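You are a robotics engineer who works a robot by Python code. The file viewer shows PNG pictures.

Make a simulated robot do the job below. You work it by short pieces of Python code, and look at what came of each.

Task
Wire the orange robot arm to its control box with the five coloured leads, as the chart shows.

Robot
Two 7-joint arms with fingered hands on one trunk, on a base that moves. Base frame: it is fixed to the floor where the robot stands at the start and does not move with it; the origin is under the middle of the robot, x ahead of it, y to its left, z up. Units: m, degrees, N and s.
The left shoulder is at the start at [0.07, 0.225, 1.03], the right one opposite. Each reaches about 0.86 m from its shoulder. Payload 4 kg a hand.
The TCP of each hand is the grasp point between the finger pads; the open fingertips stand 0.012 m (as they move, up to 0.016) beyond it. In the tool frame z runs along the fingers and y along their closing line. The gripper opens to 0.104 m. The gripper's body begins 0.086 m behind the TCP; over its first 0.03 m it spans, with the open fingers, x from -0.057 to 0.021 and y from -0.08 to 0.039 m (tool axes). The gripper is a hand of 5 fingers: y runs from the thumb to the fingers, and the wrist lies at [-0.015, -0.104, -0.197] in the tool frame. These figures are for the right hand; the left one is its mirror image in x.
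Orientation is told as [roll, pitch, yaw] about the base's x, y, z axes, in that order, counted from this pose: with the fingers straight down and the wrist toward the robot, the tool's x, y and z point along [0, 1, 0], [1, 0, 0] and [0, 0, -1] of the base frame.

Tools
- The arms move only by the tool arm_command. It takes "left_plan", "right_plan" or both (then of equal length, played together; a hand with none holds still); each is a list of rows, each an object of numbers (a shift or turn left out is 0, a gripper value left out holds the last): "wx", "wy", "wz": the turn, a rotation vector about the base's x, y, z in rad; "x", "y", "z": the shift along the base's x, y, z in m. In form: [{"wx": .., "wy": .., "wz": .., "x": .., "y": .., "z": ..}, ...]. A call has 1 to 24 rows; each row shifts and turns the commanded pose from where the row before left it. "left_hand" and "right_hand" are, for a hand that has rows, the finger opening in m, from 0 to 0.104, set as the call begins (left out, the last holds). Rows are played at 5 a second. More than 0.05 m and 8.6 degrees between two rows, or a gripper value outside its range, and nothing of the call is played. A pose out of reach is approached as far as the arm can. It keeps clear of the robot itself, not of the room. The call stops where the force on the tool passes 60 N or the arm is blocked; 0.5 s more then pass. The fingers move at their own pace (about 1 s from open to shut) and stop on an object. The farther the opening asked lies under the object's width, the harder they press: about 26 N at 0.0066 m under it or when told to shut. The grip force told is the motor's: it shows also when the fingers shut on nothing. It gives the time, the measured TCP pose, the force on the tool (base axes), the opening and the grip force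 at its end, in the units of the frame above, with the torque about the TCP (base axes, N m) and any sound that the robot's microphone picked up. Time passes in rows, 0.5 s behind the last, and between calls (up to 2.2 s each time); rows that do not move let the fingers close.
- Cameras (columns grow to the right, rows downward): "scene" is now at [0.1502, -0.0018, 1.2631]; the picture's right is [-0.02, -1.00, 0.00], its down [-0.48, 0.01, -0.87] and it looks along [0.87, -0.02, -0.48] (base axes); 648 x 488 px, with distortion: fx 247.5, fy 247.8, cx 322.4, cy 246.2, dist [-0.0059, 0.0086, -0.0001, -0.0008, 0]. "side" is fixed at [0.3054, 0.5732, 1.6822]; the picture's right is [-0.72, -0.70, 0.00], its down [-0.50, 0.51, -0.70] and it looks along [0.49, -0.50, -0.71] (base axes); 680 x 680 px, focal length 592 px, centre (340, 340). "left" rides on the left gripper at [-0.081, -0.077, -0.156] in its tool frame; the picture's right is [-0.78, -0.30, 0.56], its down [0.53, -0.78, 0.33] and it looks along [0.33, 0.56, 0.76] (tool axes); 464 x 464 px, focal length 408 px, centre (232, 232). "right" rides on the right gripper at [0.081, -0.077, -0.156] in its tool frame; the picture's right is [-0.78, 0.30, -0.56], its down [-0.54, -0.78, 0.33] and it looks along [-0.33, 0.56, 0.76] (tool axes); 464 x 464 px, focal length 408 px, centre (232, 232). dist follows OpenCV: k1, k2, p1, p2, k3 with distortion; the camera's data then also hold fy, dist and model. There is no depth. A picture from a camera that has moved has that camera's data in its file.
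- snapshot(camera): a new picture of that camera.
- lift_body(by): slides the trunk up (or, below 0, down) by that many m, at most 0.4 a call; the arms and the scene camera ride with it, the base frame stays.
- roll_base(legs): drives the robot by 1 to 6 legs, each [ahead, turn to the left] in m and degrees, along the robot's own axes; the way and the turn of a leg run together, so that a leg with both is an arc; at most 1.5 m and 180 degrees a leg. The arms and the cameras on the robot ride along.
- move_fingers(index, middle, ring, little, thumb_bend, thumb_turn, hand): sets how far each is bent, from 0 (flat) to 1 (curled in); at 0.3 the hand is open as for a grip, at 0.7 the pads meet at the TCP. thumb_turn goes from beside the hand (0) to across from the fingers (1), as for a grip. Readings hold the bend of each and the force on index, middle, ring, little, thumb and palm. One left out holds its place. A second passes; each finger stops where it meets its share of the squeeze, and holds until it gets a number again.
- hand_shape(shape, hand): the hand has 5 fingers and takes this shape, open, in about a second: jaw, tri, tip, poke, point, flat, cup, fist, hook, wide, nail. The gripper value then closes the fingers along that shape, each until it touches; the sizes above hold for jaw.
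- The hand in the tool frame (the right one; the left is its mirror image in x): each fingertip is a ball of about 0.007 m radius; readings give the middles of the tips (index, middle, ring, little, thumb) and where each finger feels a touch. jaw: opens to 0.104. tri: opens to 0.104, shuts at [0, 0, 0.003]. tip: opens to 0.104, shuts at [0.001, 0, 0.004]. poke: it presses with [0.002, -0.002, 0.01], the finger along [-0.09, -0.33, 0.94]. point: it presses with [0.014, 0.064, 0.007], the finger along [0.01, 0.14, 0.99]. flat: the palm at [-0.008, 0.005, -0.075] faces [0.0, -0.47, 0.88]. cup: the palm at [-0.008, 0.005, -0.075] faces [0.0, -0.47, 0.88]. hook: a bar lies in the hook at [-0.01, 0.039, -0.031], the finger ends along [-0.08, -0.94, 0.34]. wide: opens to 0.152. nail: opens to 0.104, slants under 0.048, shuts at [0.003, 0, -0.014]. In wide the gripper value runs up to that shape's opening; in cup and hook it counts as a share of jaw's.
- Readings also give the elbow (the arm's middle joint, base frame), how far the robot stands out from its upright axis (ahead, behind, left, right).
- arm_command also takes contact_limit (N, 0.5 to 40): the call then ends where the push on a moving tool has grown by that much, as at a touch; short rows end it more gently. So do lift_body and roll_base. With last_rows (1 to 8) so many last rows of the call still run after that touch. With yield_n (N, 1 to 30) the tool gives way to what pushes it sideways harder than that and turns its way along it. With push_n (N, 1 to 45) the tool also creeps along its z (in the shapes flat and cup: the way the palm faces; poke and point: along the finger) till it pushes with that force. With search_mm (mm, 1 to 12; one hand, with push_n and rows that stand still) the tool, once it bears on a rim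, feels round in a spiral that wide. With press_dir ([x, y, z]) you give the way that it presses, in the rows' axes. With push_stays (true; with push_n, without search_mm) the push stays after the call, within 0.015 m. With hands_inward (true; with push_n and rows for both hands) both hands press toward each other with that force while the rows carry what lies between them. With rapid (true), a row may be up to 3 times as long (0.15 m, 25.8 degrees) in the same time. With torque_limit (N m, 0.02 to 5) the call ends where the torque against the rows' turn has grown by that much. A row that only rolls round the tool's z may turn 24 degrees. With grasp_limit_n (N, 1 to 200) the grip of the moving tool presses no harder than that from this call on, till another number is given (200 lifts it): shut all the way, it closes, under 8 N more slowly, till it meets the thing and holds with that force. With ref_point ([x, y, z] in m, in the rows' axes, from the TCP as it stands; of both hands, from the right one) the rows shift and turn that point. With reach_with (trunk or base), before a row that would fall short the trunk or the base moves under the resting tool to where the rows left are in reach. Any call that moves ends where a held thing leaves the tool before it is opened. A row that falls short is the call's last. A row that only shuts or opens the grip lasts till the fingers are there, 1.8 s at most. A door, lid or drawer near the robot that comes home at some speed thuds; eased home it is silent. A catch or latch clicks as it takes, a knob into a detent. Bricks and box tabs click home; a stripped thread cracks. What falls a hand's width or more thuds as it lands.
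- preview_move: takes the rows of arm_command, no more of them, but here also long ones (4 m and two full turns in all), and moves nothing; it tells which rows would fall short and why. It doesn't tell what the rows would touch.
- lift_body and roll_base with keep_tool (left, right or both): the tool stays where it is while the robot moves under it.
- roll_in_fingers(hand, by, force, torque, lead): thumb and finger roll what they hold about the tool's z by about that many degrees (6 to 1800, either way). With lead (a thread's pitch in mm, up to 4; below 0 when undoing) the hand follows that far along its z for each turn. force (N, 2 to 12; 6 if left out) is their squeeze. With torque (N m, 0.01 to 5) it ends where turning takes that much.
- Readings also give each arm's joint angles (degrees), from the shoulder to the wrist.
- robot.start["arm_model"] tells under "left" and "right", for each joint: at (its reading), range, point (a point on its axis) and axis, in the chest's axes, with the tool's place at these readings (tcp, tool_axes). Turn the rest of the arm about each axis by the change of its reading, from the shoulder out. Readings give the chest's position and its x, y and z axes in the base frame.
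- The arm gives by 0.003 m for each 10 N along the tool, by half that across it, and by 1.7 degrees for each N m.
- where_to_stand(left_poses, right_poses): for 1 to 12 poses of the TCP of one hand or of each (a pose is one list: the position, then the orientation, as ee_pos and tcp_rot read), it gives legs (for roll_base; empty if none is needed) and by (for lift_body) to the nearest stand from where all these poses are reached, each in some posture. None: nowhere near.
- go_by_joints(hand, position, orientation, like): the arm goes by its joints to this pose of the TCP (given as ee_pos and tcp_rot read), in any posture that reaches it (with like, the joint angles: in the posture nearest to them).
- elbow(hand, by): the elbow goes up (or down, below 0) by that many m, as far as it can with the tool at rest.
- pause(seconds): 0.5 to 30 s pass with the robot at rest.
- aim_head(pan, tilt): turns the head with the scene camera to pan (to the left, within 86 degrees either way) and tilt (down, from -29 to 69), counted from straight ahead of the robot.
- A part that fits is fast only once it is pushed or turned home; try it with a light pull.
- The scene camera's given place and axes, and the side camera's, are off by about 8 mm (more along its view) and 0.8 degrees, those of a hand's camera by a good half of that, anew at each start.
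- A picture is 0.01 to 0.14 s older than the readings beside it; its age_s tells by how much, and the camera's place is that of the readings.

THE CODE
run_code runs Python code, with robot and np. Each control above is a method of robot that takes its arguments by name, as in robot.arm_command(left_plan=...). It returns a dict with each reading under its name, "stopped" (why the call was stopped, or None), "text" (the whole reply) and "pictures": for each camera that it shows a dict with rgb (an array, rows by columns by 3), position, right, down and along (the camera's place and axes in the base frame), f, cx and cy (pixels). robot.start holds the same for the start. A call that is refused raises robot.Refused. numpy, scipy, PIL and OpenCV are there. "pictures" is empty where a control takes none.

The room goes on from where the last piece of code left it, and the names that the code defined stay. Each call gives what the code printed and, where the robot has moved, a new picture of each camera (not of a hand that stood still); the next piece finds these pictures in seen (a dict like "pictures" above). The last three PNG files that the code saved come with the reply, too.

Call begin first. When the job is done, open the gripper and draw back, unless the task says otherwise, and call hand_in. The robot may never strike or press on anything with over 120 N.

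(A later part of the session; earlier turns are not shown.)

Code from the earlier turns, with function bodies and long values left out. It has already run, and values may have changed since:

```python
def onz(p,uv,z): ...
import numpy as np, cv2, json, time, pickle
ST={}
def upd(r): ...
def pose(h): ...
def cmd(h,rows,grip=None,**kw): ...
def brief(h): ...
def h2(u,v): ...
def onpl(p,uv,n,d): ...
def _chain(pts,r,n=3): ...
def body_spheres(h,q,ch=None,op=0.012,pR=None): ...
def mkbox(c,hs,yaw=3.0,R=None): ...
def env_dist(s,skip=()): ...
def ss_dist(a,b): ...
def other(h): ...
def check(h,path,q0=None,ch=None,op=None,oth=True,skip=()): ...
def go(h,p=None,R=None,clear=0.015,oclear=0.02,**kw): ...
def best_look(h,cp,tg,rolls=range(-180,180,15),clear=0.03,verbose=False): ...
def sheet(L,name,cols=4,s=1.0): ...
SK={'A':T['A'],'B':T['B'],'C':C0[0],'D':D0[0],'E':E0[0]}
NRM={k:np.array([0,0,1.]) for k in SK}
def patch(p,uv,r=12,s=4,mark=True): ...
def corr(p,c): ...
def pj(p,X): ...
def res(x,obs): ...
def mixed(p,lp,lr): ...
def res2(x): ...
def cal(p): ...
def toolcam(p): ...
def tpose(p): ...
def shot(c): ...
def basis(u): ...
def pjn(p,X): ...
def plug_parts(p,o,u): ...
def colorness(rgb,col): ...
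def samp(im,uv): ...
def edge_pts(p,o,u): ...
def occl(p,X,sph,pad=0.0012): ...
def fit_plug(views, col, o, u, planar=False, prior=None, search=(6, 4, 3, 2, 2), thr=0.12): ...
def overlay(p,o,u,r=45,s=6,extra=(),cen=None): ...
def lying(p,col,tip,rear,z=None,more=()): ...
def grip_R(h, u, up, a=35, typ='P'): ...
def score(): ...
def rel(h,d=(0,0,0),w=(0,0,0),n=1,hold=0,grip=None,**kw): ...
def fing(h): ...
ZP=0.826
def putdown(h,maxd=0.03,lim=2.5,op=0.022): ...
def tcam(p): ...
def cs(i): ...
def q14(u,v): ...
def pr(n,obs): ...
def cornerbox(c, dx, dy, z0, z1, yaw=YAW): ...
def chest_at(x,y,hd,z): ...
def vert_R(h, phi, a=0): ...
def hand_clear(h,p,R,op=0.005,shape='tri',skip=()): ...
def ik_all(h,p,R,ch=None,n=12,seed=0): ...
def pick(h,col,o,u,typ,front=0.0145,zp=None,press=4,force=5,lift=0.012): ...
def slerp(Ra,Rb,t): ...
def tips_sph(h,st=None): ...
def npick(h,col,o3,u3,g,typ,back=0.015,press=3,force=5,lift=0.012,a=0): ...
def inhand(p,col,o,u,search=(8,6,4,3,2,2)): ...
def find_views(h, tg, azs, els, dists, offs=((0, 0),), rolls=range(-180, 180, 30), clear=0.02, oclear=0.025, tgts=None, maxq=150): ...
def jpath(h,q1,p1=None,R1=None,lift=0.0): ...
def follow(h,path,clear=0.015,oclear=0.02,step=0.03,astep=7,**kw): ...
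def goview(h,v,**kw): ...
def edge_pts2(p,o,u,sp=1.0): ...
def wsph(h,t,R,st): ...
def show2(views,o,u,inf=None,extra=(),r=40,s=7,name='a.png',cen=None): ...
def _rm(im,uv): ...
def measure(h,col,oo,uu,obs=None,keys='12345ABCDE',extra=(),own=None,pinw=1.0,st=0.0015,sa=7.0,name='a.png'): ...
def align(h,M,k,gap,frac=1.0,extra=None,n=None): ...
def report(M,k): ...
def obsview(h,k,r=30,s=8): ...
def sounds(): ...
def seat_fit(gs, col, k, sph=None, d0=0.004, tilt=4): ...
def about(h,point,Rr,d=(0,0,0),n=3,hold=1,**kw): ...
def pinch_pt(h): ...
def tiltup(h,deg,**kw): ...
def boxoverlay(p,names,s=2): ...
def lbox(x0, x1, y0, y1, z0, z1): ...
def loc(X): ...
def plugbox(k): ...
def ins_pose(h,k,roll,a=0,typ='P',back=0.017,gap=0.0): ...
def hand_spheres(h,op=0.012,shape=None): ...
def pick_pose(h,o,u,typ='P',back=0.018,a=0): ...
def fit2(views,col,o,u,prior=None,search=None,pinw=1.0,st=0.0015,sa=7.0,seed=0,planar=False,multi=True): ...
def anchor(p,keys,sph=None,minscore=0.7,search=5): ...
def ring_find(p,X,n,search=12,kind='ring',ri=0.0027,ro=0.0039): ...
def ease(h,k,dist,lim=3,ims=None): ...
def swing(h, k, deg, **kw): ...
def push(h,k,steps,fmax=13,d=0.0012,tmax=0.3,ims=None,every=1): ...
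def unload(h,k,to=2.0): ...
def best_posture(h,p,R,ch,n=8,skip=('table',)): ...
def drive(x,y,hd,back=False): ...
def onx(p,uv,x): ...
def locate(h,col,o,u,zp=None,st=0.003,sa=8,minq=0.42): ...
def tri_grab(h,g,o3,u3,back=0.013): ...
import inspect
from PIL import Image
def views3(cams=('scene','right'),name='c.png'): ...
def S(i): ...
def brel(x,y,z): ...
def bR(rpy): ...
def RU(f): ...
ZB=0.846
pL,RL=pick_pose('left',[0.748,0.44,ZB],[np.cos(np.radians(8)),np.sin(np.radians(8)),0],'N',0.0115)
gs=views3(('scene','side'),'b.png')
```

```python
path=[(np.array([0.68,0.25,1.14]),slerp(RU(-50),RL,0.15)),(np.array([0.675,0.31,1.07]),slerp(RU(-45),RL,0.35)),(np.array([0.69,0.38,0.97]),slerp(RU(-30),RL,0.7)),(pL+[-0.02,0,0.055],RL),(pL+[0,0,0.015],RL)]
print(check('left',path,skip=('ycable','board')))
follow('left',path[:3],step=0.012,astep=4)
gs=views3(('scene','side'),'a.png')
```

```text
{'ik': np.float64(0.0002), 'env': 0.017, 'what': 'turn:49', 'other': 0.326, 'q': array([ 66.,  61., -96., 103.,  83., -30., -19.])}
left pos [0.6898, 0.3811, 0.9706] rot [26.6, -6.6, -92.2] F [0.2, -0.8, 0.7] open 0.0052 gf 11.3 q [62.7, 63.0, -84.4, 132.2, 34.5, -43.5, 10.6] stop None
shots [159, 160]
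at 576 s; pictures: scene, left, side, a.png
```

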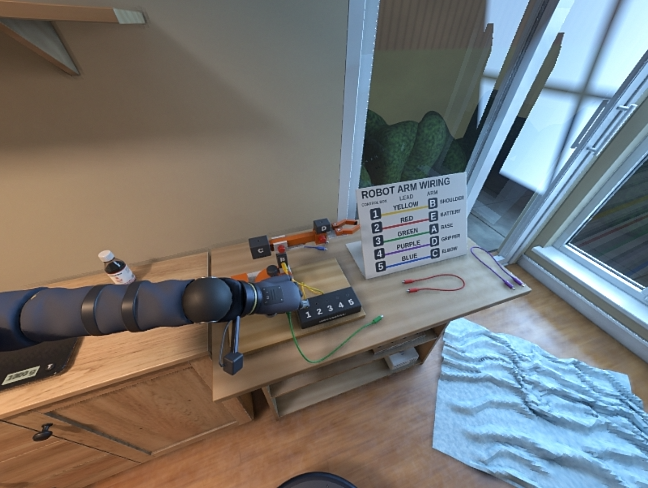

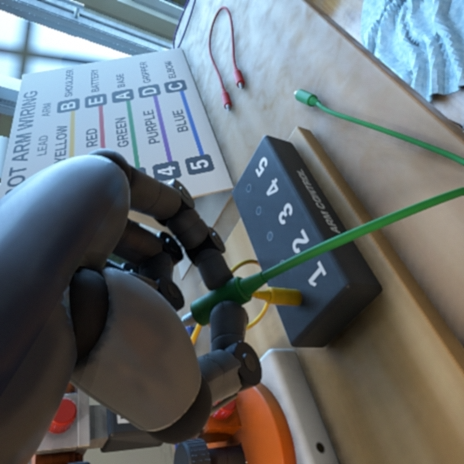

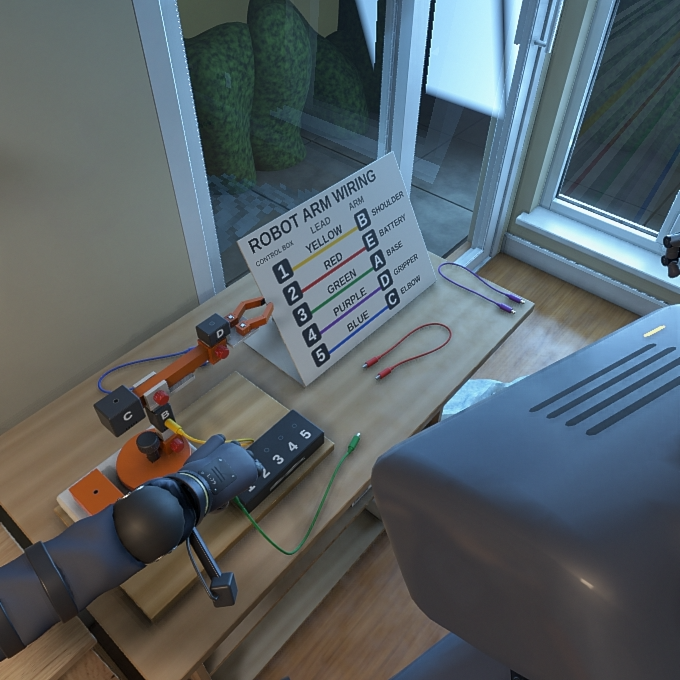

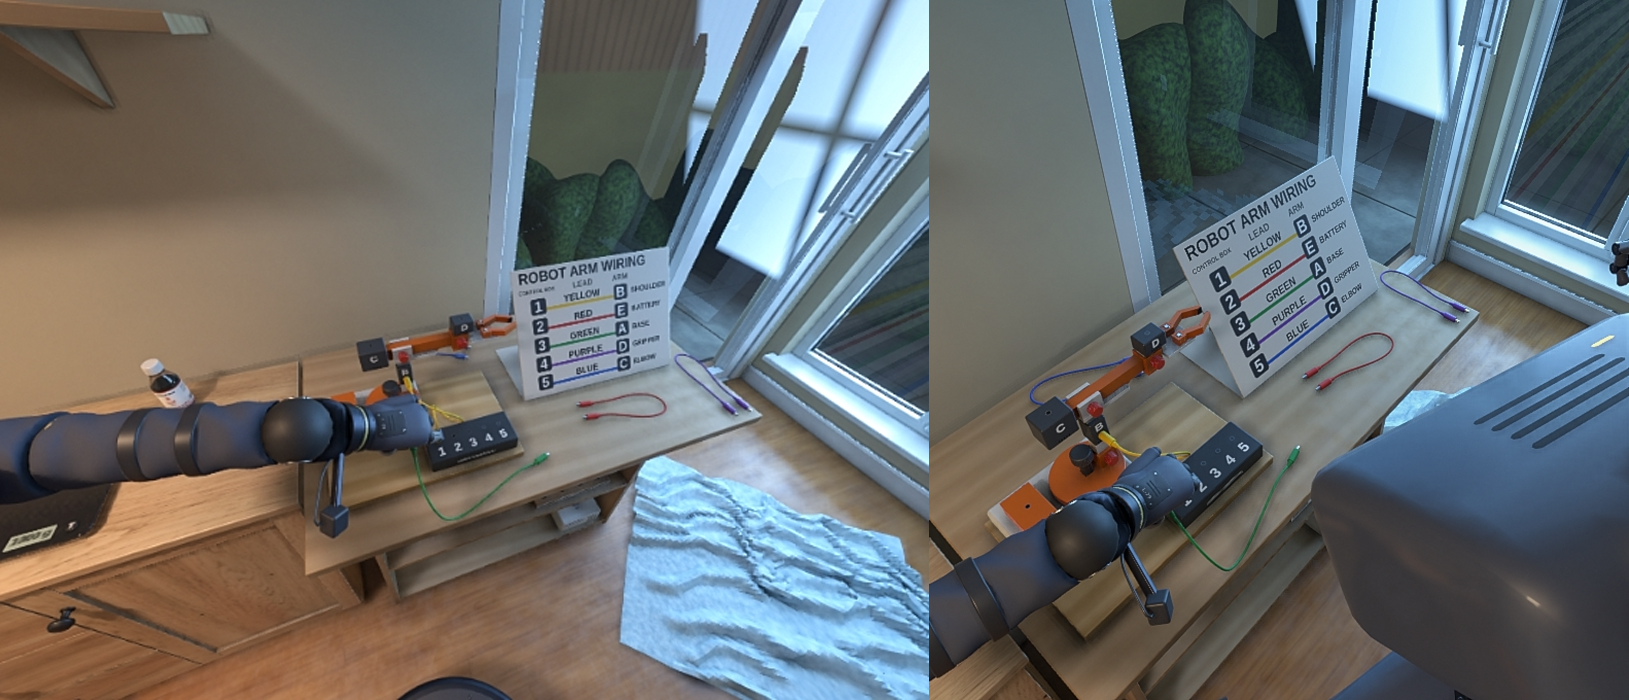

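```python
def dirv(a): return np.array([np.cos(np.radians(a)),np.sin(np.radians(a)),0])
pL,RL=pick_pose('left',[0.748,0.462,ZB],dirv(28),'N',0.0115)
print(hand_clear('left',pL,RL,0.022,'nail',skip=('board','table','ycable')))
pr,Rr=pick_pose('right',[0.748,0.462,ZB],dirv(28),'P',0.017); print(hand_clear('right',pr,Rr,0.022,'nail',skip=('board','table','ycable')))
follow('left',[(pL+[-0.015,-0.015,0.06],RL),(pL+[0,0,0.018],RL)],step=0.012,astep=4,clear=0.008)
g=shot('left'); Image.fromarray(np.asarray(g['rgb'])).resize((800,800),Image.LANCZOS).save('b.png')
gs=views3(('scene','side'),'a.png')
```

```text
(0.003, 'base:49')
(0.0291, 'base:4')
left pos [0.7408, 0.4569, 0.8511] rot [-0.1, -0.1, -62.2] F [-0.4, 0.2, 0.4] open 0.0051 gf 11.1 q [55.6, 64.9, -86.6, 110.6, 52.3, -33.9, 20.9] stop None
shots [162, 163]
at 582 s; pictures: scene, left, side, b.png, a.png
```

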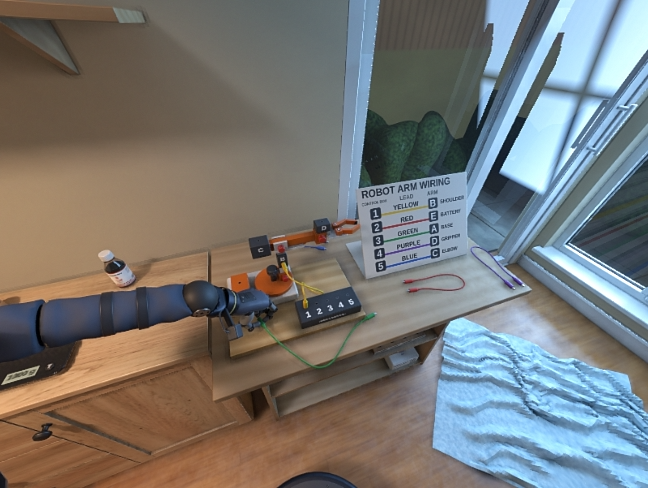

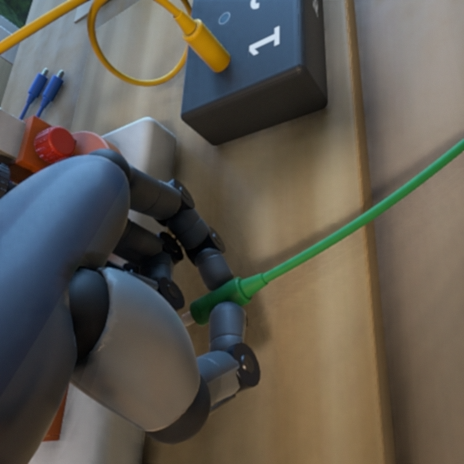

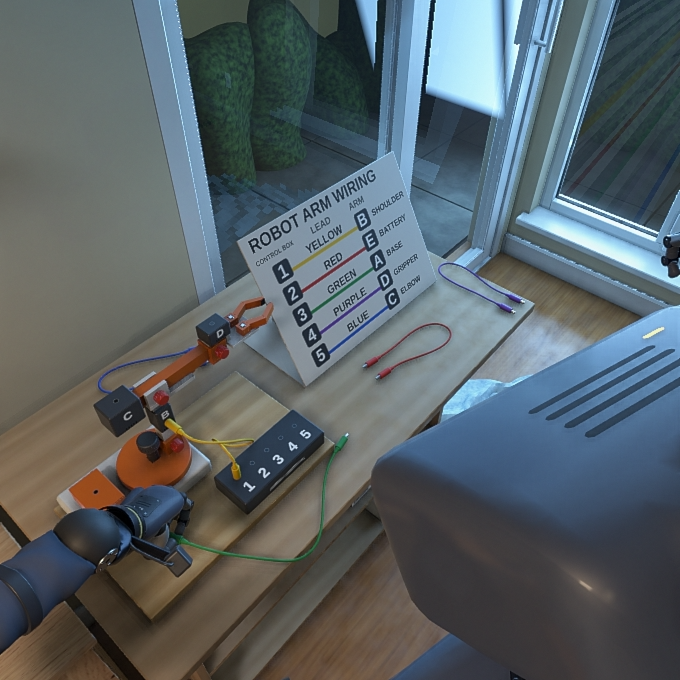

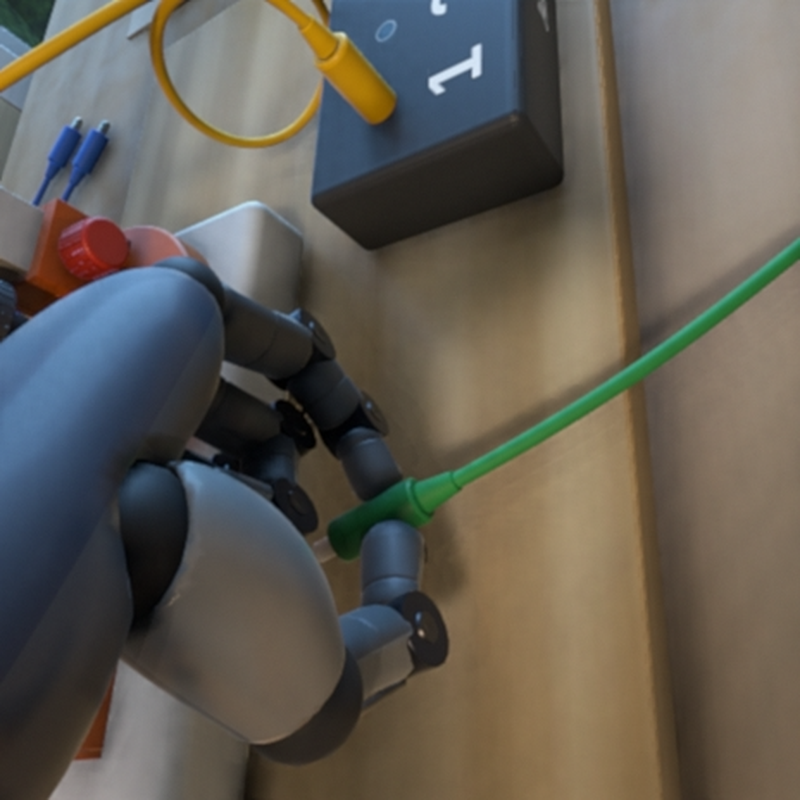

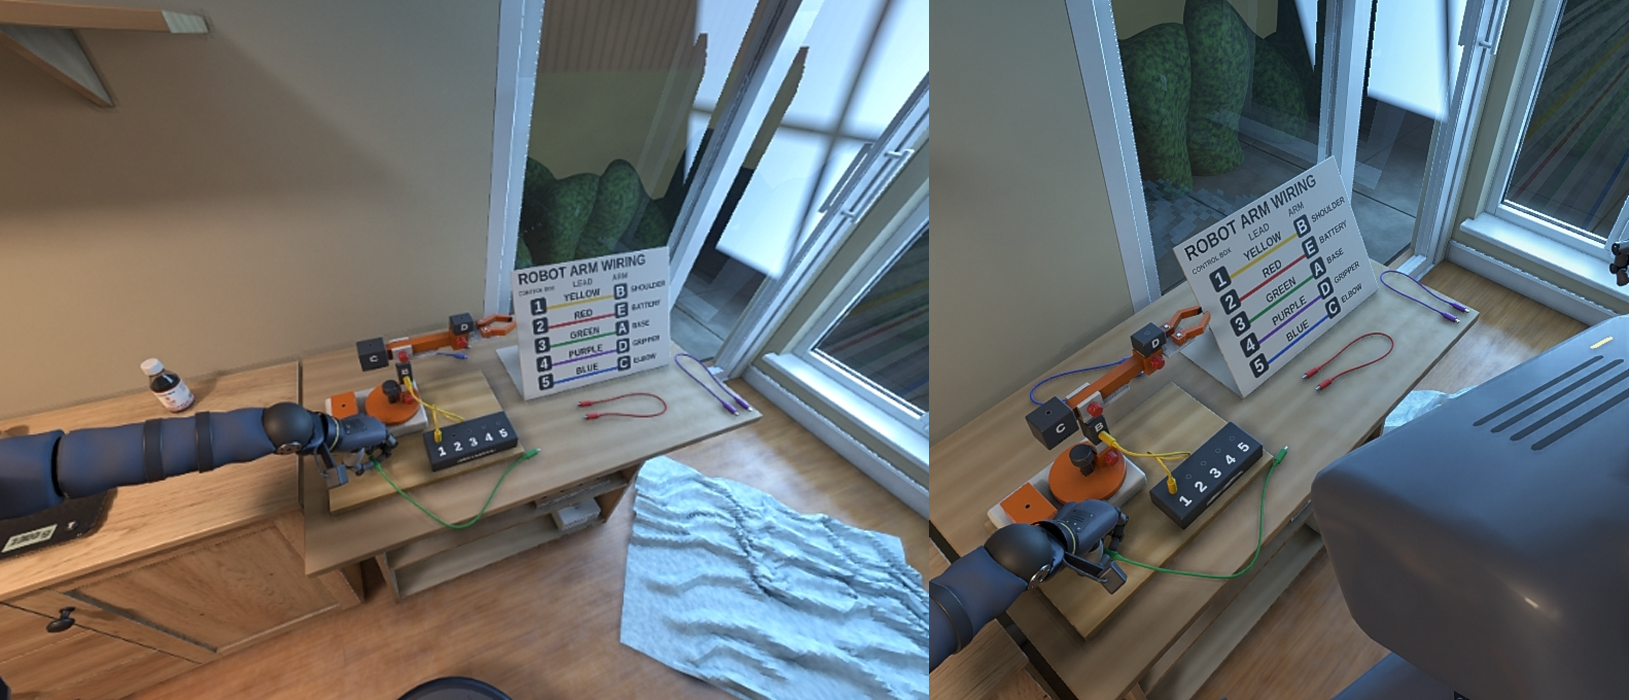

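```python
rel('left',[-0.010,0,-0.008],n=3)
putdown('left',maxd=0.016,lim=2.5,op=0.022)
rel('left',[-0.004,0,0.04],n=4,hold=1); brief('left')
g=shot('left'); Image.fromarray(np.asarray(g['rgb'])).resize((800,800),Image.LANCZOS).save('b.png')
```

```text
left pos [0.7332, 0.4576, 0.8324] rot [-0.1, -0.1, -62.2] F [0.2, -0.5, 0.4] open 0.005 gf 11.1 q [52.5, 64.1, -86.5, 110.1, 47.9, -32.5, 23.6] stop stopped in row 12 (left hand): the force on the tool changed by as much as was asked; the commanded pose now lies on the row's line, as far along as the tool got
left pos [0.7266, 0.4577, 0.8726] rot [0.0, -0.2, -62.2] F [0.0, 0.3, -0.2] open 0.0224 gf 0.0 q [55.7, 67.1, -84.7, 115.7, 51.5, -37.0, 23.0] stop None
at 590 s; pictures: scene, left, side, b.png
```

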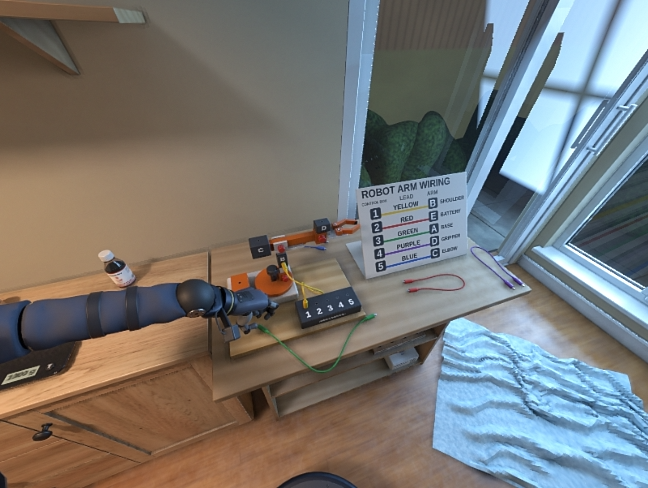

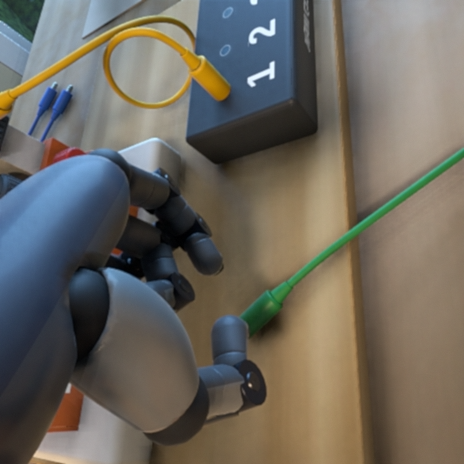

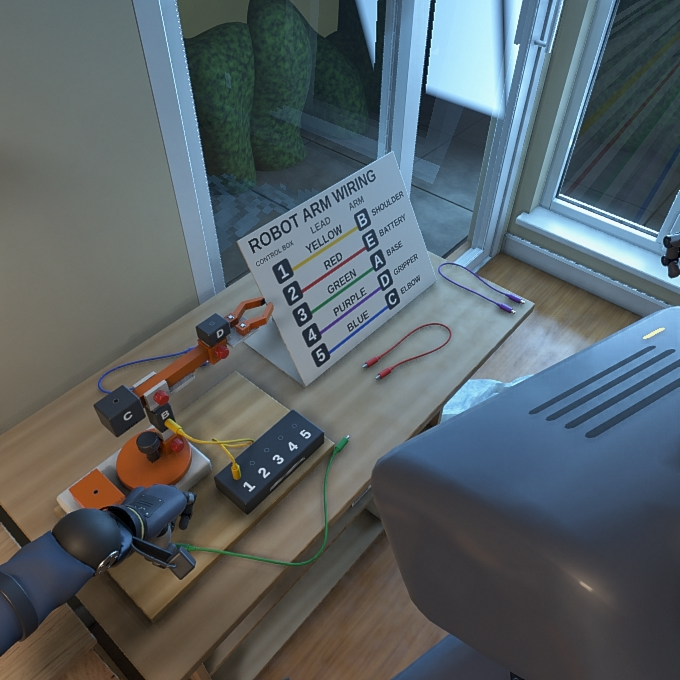

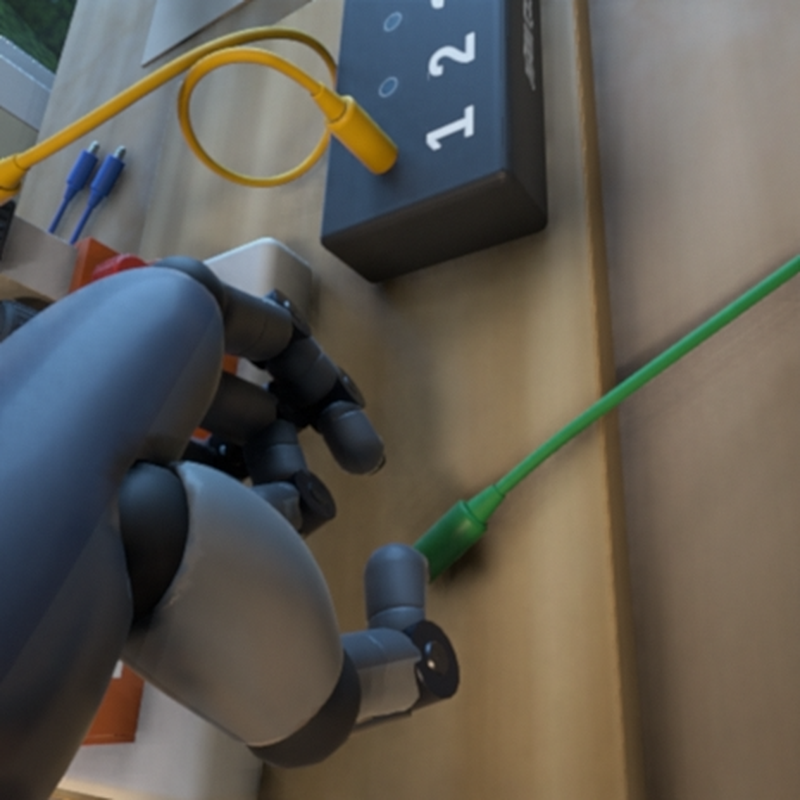

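```python
oG,uG,inf=lying(g,'green',(238,335),(274,296),ZB); print(oG,uG,inf['n'],inf['rms'])
p0,R0_=pose('left')
follow('left',[(p0+[-0.03,0.03,0.12],R0_)])
pi_,Ri_=ins_pose('right','A',0,0,'P',0.017); print(hand_clear('right',pi_,Ri_,0.005,'nail',skip=('ycable',)))
for roll in (-10,-5,5):
    for a in (0,5,10): print(roll,a,hand_clear('right',*ins_pose('right','A',roll,a,'P',0.017),0.005,'nail',skip=('ycable',)),end='; ')
print()
t0=time.time()
for st in [(0.25,0.6,0,1.25),(0.25,0.7,0,1.25),(0.3,0.7,10,1.3),(0.2,0.7,0,1.3),(0.25,0.8,0,1.3),(0.25,0.8,-15,1.3),(0.3,0.6,15,1.33),(0.2,0.6,15,1.25),(0.2,0.55,20,1.3)]:
    print(st,best_posture('right',pi_,Ri_,chest_at(*st)))
print(time.time()-t0)
```

```text
[0.7376 0.4656 0.846 ] [0.7537 0.6572 0.    ] [80] 0.5
left pos [0.6982, 0.4865, 0.9935] rot [0.0, -0.2, -62.2] F [0.4, 0.0, -0.1] open 0.0224 gf 0.2 q [65.1, 79.9, -76.9, 131.4, 67.8, -48.6, 18.9] stop None
(0.0046, 'base:6')
-10 0 (0.0056, 'base:7'); -10 5 (0.0062, 'base:7'); -10 10 (0.0069, 'base:7'); -5 0 (0.005, 'base:6'); -5 5 (0.0062, 'base:7'); -5 10 (0.0068, 'base:7'); 5 0 (0.0037, 'base:5'); 5 5 (0.0053, 'base:5'); 5 10 (0.0067, 'board:12'); 
(0.25, 0.6, 0, 1.25) [(0.057, 'C:6', 22, [82, 19, -118, 83, -110, 93, -23]), (0.057, 'C:6', 14, [74, 22, -105, 83, 60, -101, 153])]
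(0.25, 0.7, 0, 1.25) [(0.058, 'C:7', 20, [76, 36, -107, 88, -123, 95, -33]), (0.058, 'C:7', 9, [59, 37, -83, 88, 42, -106, 138])]
(0.3, 0.7, 10, 1.3) [(0.058, 'C:6', 15, [52, 53, -89, 101, -137, 100, -27]), (0.058, 'C:6', 14, [51, 53, -88, 101, 43, -101, 153])]
(0.2, 0.7, 0, 1.3) [(0.058, 'C:7', 25, [68, 27, -101, 67, 51, -90, 138]), (0.058, 'C:7', 24, [65, 28, -97, 67, -132, 91, -44])]
(0.25, 0.8, 0, 1.3) [(0.058, 'C:7', 23, [56, 45, -84, 81, 39, -92, 131]), (0.058, 'C:7', 17, [49, 44, -74, 81, -147, 94, -53])]
(0.25, 0.8, -15, 1.3) [(0.058, 'C:7', 23, [55, 21, -77, 64, 28, -92, 118]), (0.058, 'C:7', 18, [59, 22, -85, 64, -146, 90, -59])]
(0.3, 0.6, 15, 1.33) [(0.047, 'C:6', 23, [74, 37, -124, 96, -116, 86, -5]), (0.058, 'C:7', 7, [4, -1, -4, 96, 142, 108, -84])]
(0.2, 0.6, 15, 1.25) [(0.058, 'C:6', 22, [81, 38, -114, 86, -112, 93, -23]), (0.058, 'C:7', 10, [64, 41, -89, 86, 52, -105, 149])]
(0.2, 0.55, 20, 1.3) [(0.055, 'C:6', 25, [75, 35, -115, 80, -112, 90, -19]), (0.057, 'C:6', 13, [58, 38, -88, 80, 51, -102, 154])]
2.357194662094116
at 591 s; pictures: scene, left, side
```

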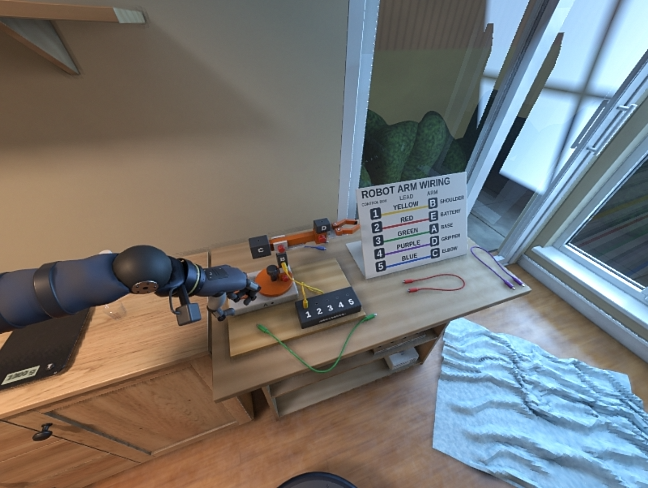

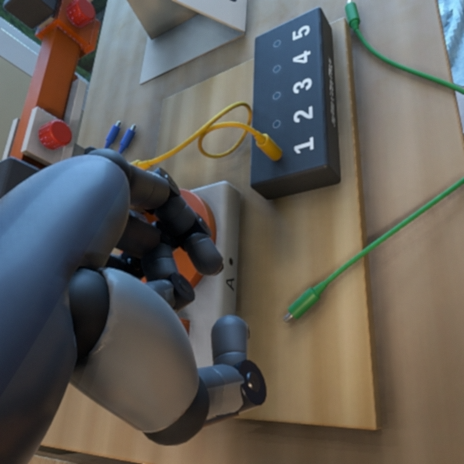

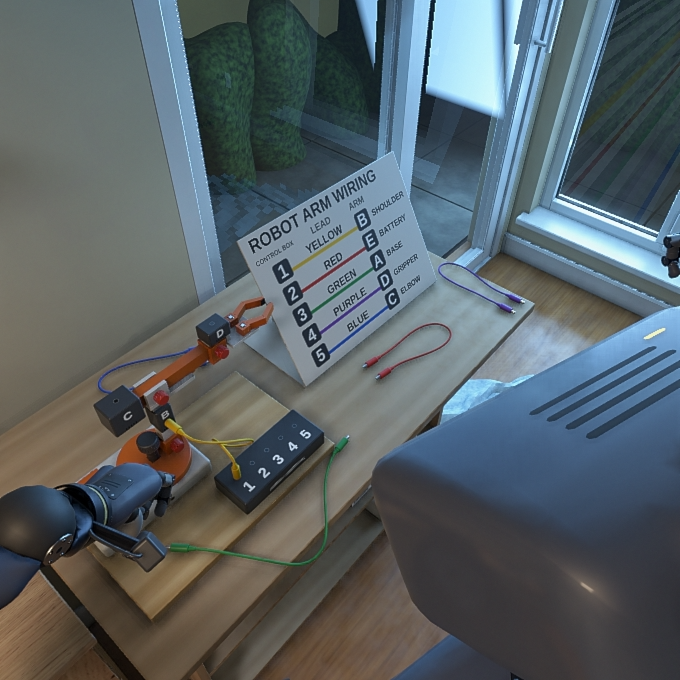

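```python
upd(robot.pause(seconds=0.5)); g=shot('left')
ga=anchor(g,'2345')
for k in '2345A':
    f=ring_find(ga,SK[k],NRM[k],search=5,kind='dot' if k in 'AE' else 'ring'); print(k,pjn(ga,SK[k])[0],f)
oG,uG,inf=lying(g,'green',(286,320),(318,290),ZB); print(oG,uG,inf['n'],inf['rms'])
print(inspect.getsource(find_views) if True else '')
```

```text
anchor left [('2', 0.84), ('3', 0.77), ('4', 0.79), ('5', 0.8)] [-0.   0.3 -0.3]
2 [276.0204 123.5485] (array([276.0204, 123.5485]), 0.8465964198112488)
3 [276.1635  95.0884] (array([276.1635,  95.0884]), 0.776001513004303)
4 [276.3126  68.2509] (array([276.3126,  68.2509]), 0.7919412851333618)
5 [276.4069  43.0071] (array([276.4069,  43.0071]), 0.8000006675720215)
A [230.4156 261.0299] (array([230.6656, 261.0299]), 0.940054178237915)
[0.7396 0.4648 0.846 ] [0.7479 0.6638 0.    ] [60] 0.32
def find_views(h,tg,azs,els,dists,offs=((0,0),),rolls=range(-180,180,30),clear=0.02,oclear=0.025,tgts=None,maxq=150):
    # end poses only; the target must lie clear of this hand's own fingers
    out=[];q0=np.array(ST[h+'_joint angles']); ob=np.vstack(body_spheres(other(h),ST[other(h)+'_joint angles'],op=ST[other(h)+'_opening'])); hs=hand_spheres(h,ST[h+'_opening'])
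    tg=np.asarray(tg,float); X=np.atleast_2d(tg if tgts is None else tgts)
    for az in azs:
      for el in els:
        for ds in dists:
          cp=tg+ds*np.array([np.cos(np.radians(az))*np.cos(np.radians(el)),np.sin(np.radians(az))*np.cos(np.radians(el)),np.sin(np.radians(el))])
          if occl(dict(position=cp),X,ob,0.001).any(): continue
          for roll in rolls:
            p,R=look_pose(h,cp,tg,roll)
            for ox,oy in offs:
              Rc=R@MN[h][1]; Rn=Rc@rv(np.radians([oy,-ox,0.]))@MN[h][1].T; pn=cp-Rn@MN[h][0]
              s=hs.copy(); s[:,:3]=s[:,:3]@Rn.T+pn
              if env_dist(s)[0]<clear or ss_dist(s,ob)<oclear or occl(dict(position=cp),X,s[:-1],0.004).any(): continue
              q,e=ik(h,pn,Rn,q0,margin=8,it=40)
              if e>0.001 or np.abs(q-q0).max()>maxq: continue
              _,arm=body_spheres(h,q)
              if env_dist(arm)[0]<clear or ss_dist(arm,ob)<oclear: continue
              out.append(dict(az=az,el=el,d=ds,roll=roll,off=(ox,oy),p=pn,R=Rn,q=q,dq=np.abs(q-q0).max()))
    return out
at 592 s; pictures: scene, side
```

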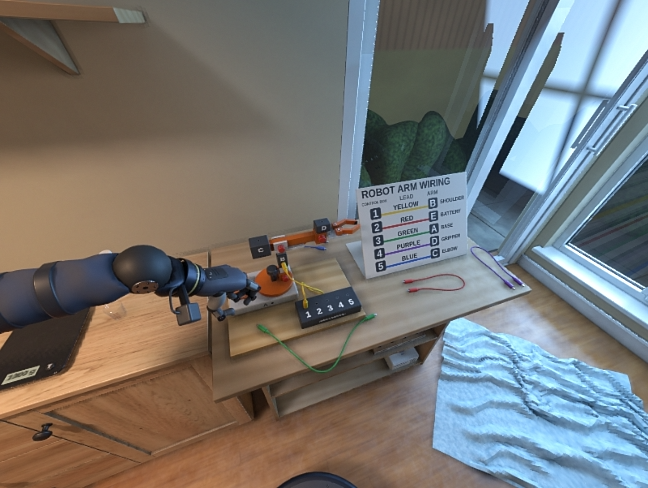

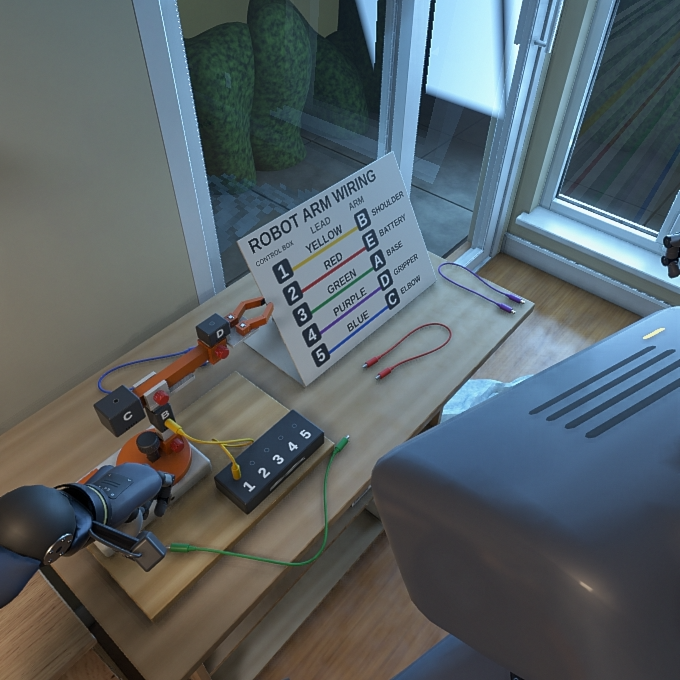

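```python
follow('left',[(brel(0.42,0.32,1.15),bR([0,-15,-20]))])
upd(robot.aim_head(pan=75,tilt=55)); g=shot('scene'); Image.fromarray(np.asarray(g['rgb'])).resize((1100,828),Image.LANCZOS).save('a.png')
```

```text
left pos [0.7287, 0.5574, 1.1505] rot [0.0, -15.1, -44.2] F [-0.1, 0.1, 0.1] open 0.0224 gf 0.0 q [76.8, 101.4, -63.4, 137.1, 83.1, -48.0, 23.6] stop None
at 595 s; pictures: scene, left, side, a.png
```

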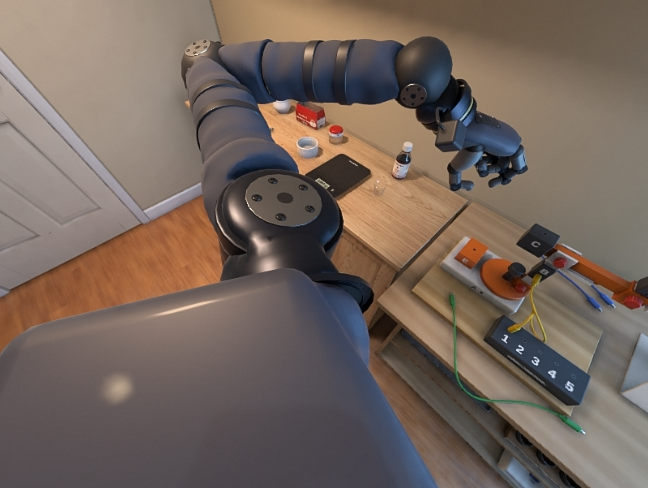

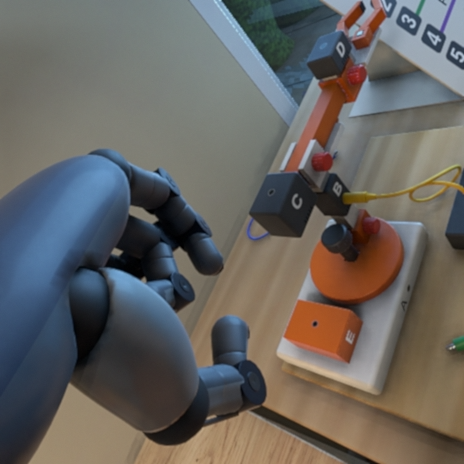

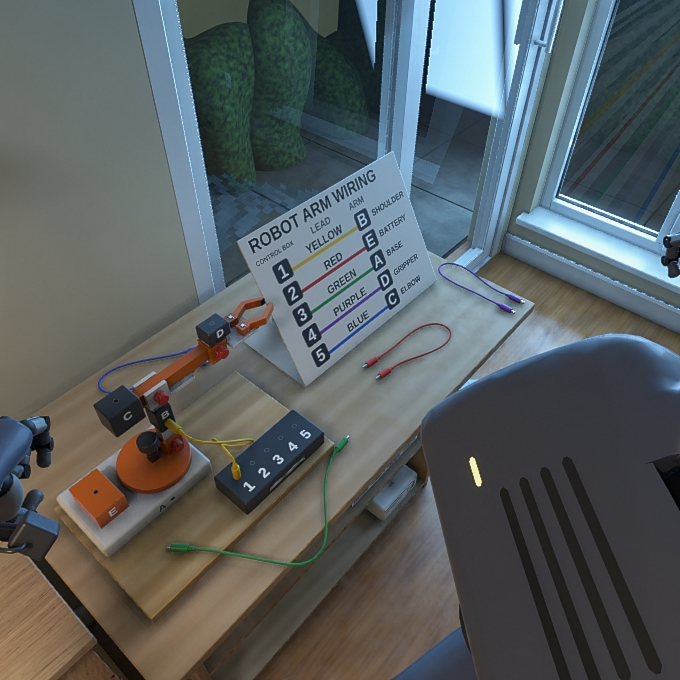

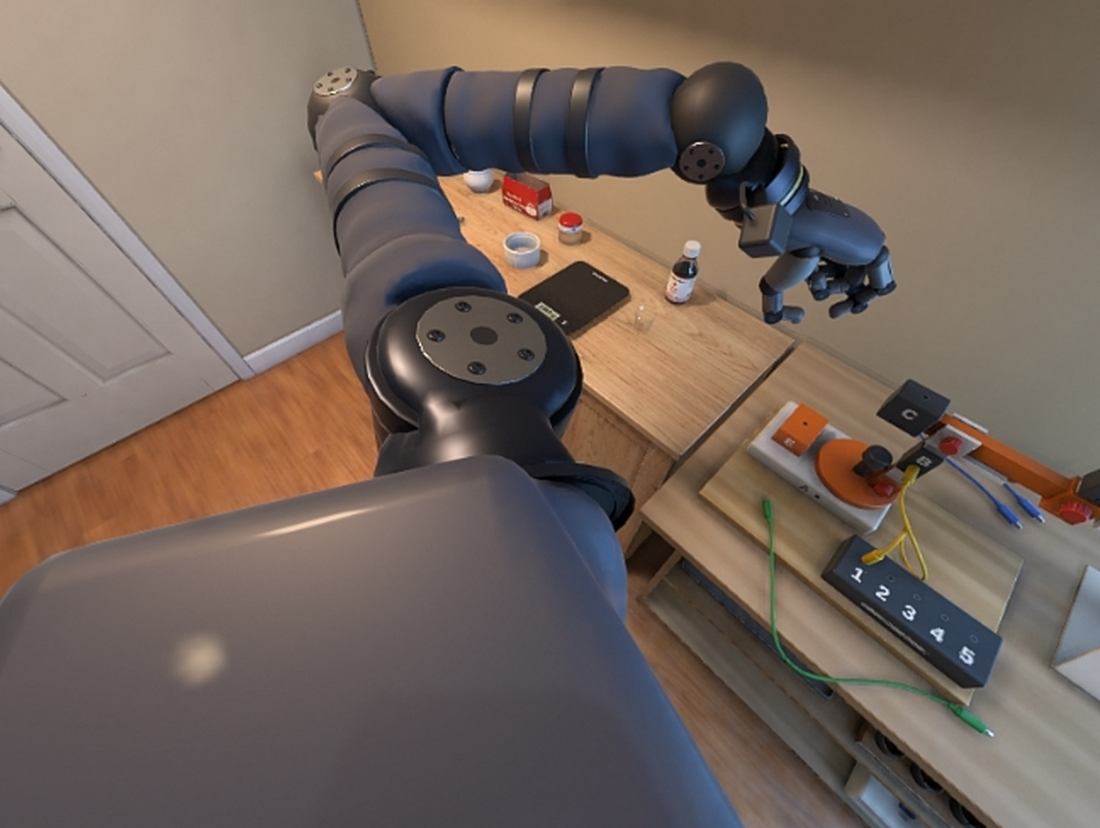

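```python
upd(robot.aim_head(pan=-20,tilt=42))
upd(robot.lift_body(by=1.30-ST['chest position'][2]))
drive(0.21,0.70,0)
brief('left');brief('right'); print(ST['chest position'])
pp,Rp=pick_pose('right',oG,uG,'P',0.017)
p0,R0_=pose('right')
path=[(np.array([0.66,0.38,1.12]),slerp(R0_,Rp,0.6)),(pp+[-0.01,0,0.12],Rp),(pp+[0,0,0.035],Rp)]
for n in (1,2,3): print(check('right',path[:n],skip=('ycable',)))
print(check('right',path+[(pi_+[-0.02,0,0],Ri_)],skip=('ycable',)))
```

```text
base [0.2083, 0.7035, -0.6] None [0.468, 0.27, 0.623, 0.592]
left pos [0.6329, 1.0204, 1.201] rot [-0.1, -15.1, -20.6] F [0.2, 0.0, 0.2] open 0.0224 gf 0.0 q [80.3, 101.3, -67.0, 136.9, 83.7, -48.3, 22.4] stop None
right pos [0.6056, 0.2539, 1.2522] rot [-0.4, -20.0, -0.1] F [0.0, -0.6, 0.3] open 0.0147 gf 0.1 q [79.3, 118.0, -61.7, 130.6, 88.4, -46.1, 20.8] stop None
[0.2089, 0.7055, 1.3036]
{'ik': np.float64(0.0002), 'env': 0.1774, 'what': 'C:8', 'other': 0.326, 'q': array([ 64.,  75., -63., 139.,  42., -93.,  87.])}
{'ik': np.float64(0.0002), 'env': 0.0703, 'what': 'pB:4', 'other': 0.326, 'q': array([  54.,   46.,  -74.,  112.,   28., -101.,  107.])}
{'ik': np.float64(0.0002), 'env': 0.035, 'what': 'board:12', 'other': 0.326, 'q': array([ 48.,  42., -78., 101.,  22., -91., 110.])}
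{'ik': np.float64(0.0002), 'env': 0.0069, 'what': 'box:4', 'other': 0.326, 'q': array([  48.,   29.,  -69.,   75.,   27., -102.,  128.])}
at 609 s; pictures: scene, right, left, side
```

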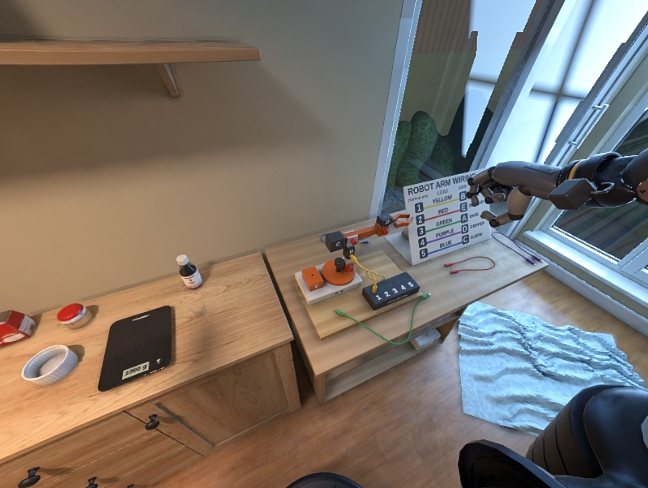

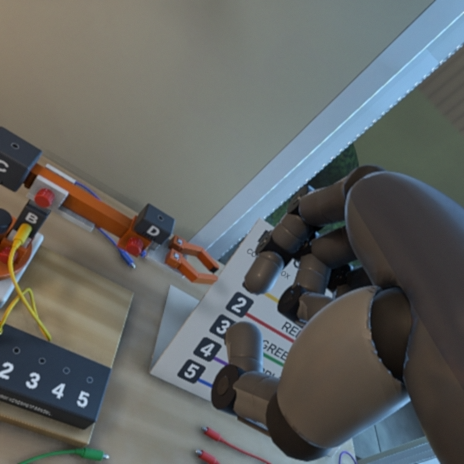

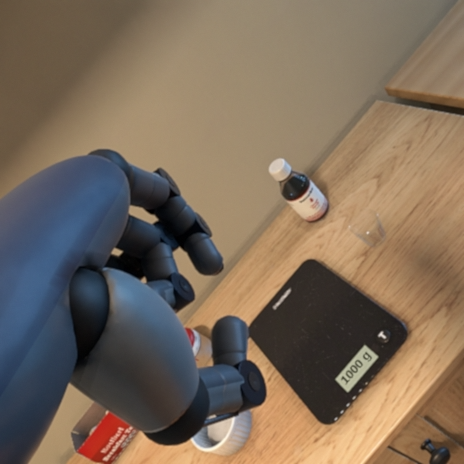

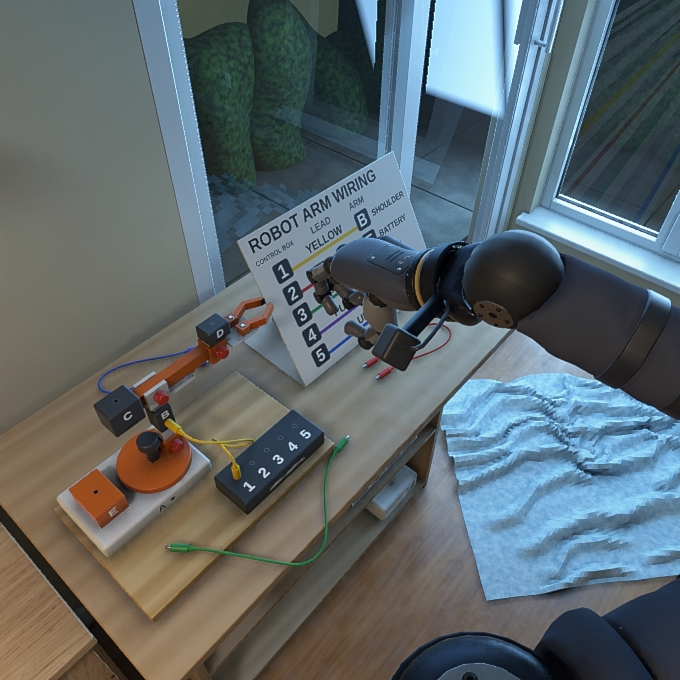

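```python
follow('right',path,right_hand=0.022) if False else follow('right',path)
cmd('right',[{}]*3,0.022); fing('right')
g,o3,u3=locate('right','green',oG,uG,zp=ZB)
```

```text
right pos [0.724, 0.4515, 0.8695] rot [0.0, -0.2, -48.2] F [0.4, 1.1, 0.8] open 0.0147 gf 0.1 q [50.2, 42.7, -80.9, 101.7, 22.5, -91.0, 111.3] stop None
  right open 0.0217 gf 0.0 ff [0.0, 0.1, 0.0, 0.0, 0.1, 0.1] F [-0.08, -0.15, 0.15] tips [0.0015, 0.0192, -0.0131] [0.0024, -0.0189, -0.0149] []
plug [0.7392 0.466  0.846 ] [0.7493 0.6622 0.    ] [(149, 0.4)] 0.395
at 615 s; pictures: scene, right, side, b.png
```

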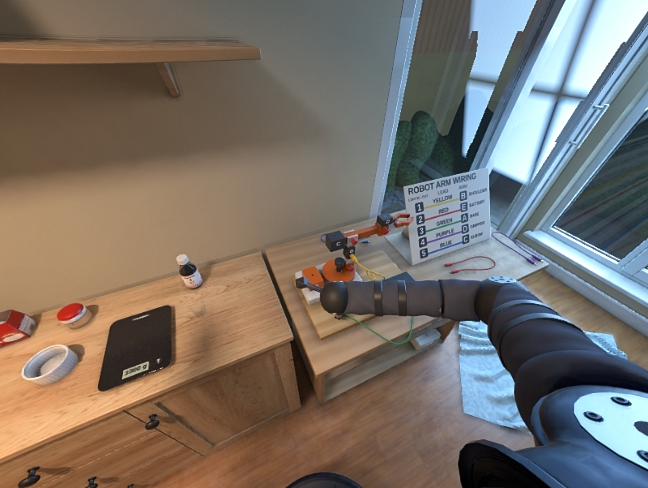

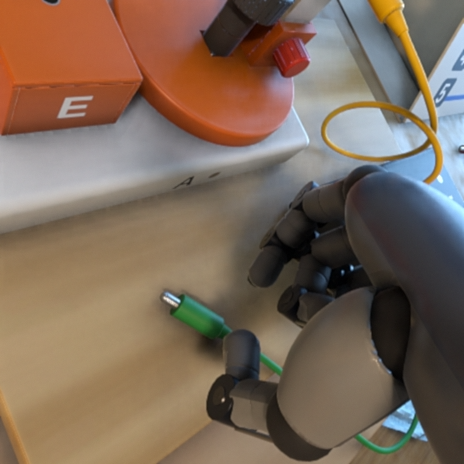

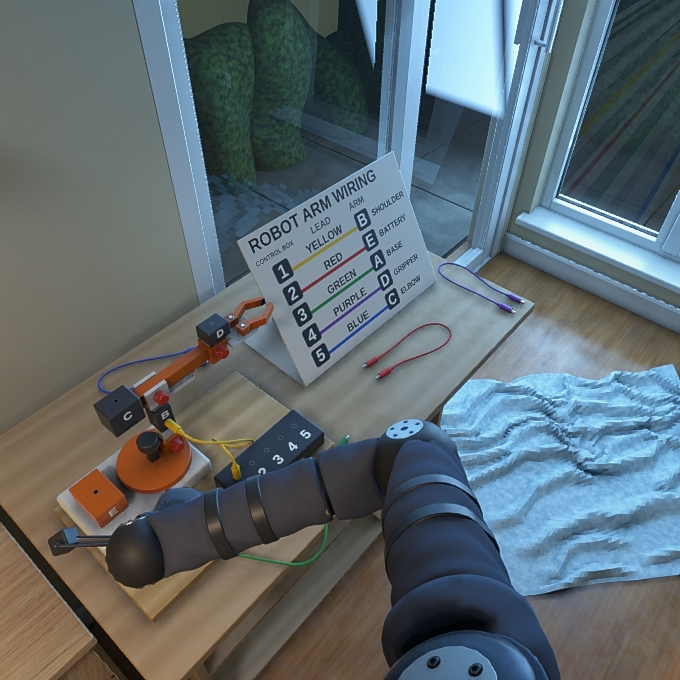

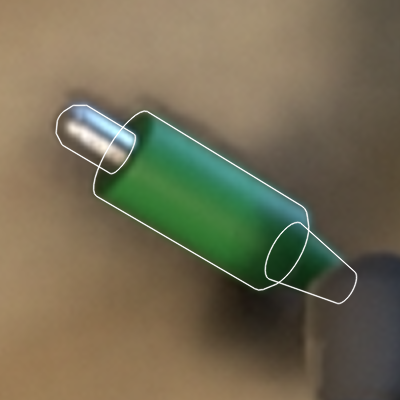

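```python
r=npick('right','green',o3,u3,g,'P',back=0.018)
for f in (9,14):
    r=cmd('right',[{}]*5,0.0,grasp_limit_n=f)
fing('right')
M=measure('right','green',np.array([0.021,-0.001,-0.014]),np.array([1.,0,0]),obs=[],keys='E')
```

```text
right pos [0.7224, 0.4515, 0.8348] rot [0.2, 0.1, -49.0] F [0.0, -0.8, 1.5] open 0.0221 gf 0.1 q [47.8, 40.7, -82.5, 96.5, 20.4, -87.0, 113.4] stop stopped in row 10 (right hand): the force on the tool changed by as much as was asked; the commanded pose now lies on the row's line, as far along as the tool got
  right open 0.0221 gf 0.1 ff [2.6, 0.1, 0.1, 0.0, 0.4, 0.1] F [-0.12, -0.06, 2.62] tips [0.0032, 0.0177, -0.0141] [0.0024, -0.0189, -0.0149] ['right_touch: [[0.006, 0.0139, -0.0066], -, -, -, [0.0023, -0.0188, -0.0065]]']
  right open 0.0082 gf 4.8 ff [6.2, 0.0, 0.0, 0.0, 3.5, 0.0] F [0.53, -0.7, 2.7] tips [0.0042, 0.0088, -0.0151] [0.003, -0.0123, -0.0151] ['right_touch: [[0.0051, 0.0076, -0.0109], -, -, -, [0.0042, -0.0073, -0.0146]]']
right pos [0.7223, 0.452, 0.8436] rot [0.1, 0.1, -49.0] F [0.6, -0.5, 0.1] open 0.0063 gf 5.3 q [48.3, 41.4, -81.8, 98.2, 21.0, -88.3, 112.9] stop None
  right open 0.0063 gf 5.3 ff [4.1, 0.0, 0.1, 0.0, 4.1, 0.0] F [0.53, -0.7, 2.7] tips [0.0046, 0.0092, -0.0129] [0.0024, -0.0128, -0.0147] ['right_touch: [[0.0039, 0.0039, -0.0141], -, -, -, [0.0028, -0.0066, -0.0149]]']
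  right open 0.005 gf 13.7 ff [12.9, 0.1, 0.1, 0.0, 13.0, 0.0] F [-0.04, 0.0, 0.04] tips [0.0043, 0.0086, -0.0132] [0.0032, -0.0124, -0.0152] ['right_touch: [[0.0035, 0.0035, -0.0144], -, -, -, [0.0031, -0.0067, -0.0153]]']
   no anchor in right
plug world [0.7378 0.4677 0.8548] [ 0.748   0.6511 -0.1285] tip [0.7446 0.4736 0.8536] | tool [ 0.0221 -0.0018 -0.0114] [0.9913 0.0002 0.1318] [(159, 0.42)] 0.416 [[0.0, -0.0]] [(np.float64(0.418), 0.5), (np.float64(0.415), 0.1), (np.float64(0.412), 0.4), (np.float64(0.399), 5.3), (np.float64(0.398), 18.7)]
at 626 s; pictures: scene, right, side, a.png
```

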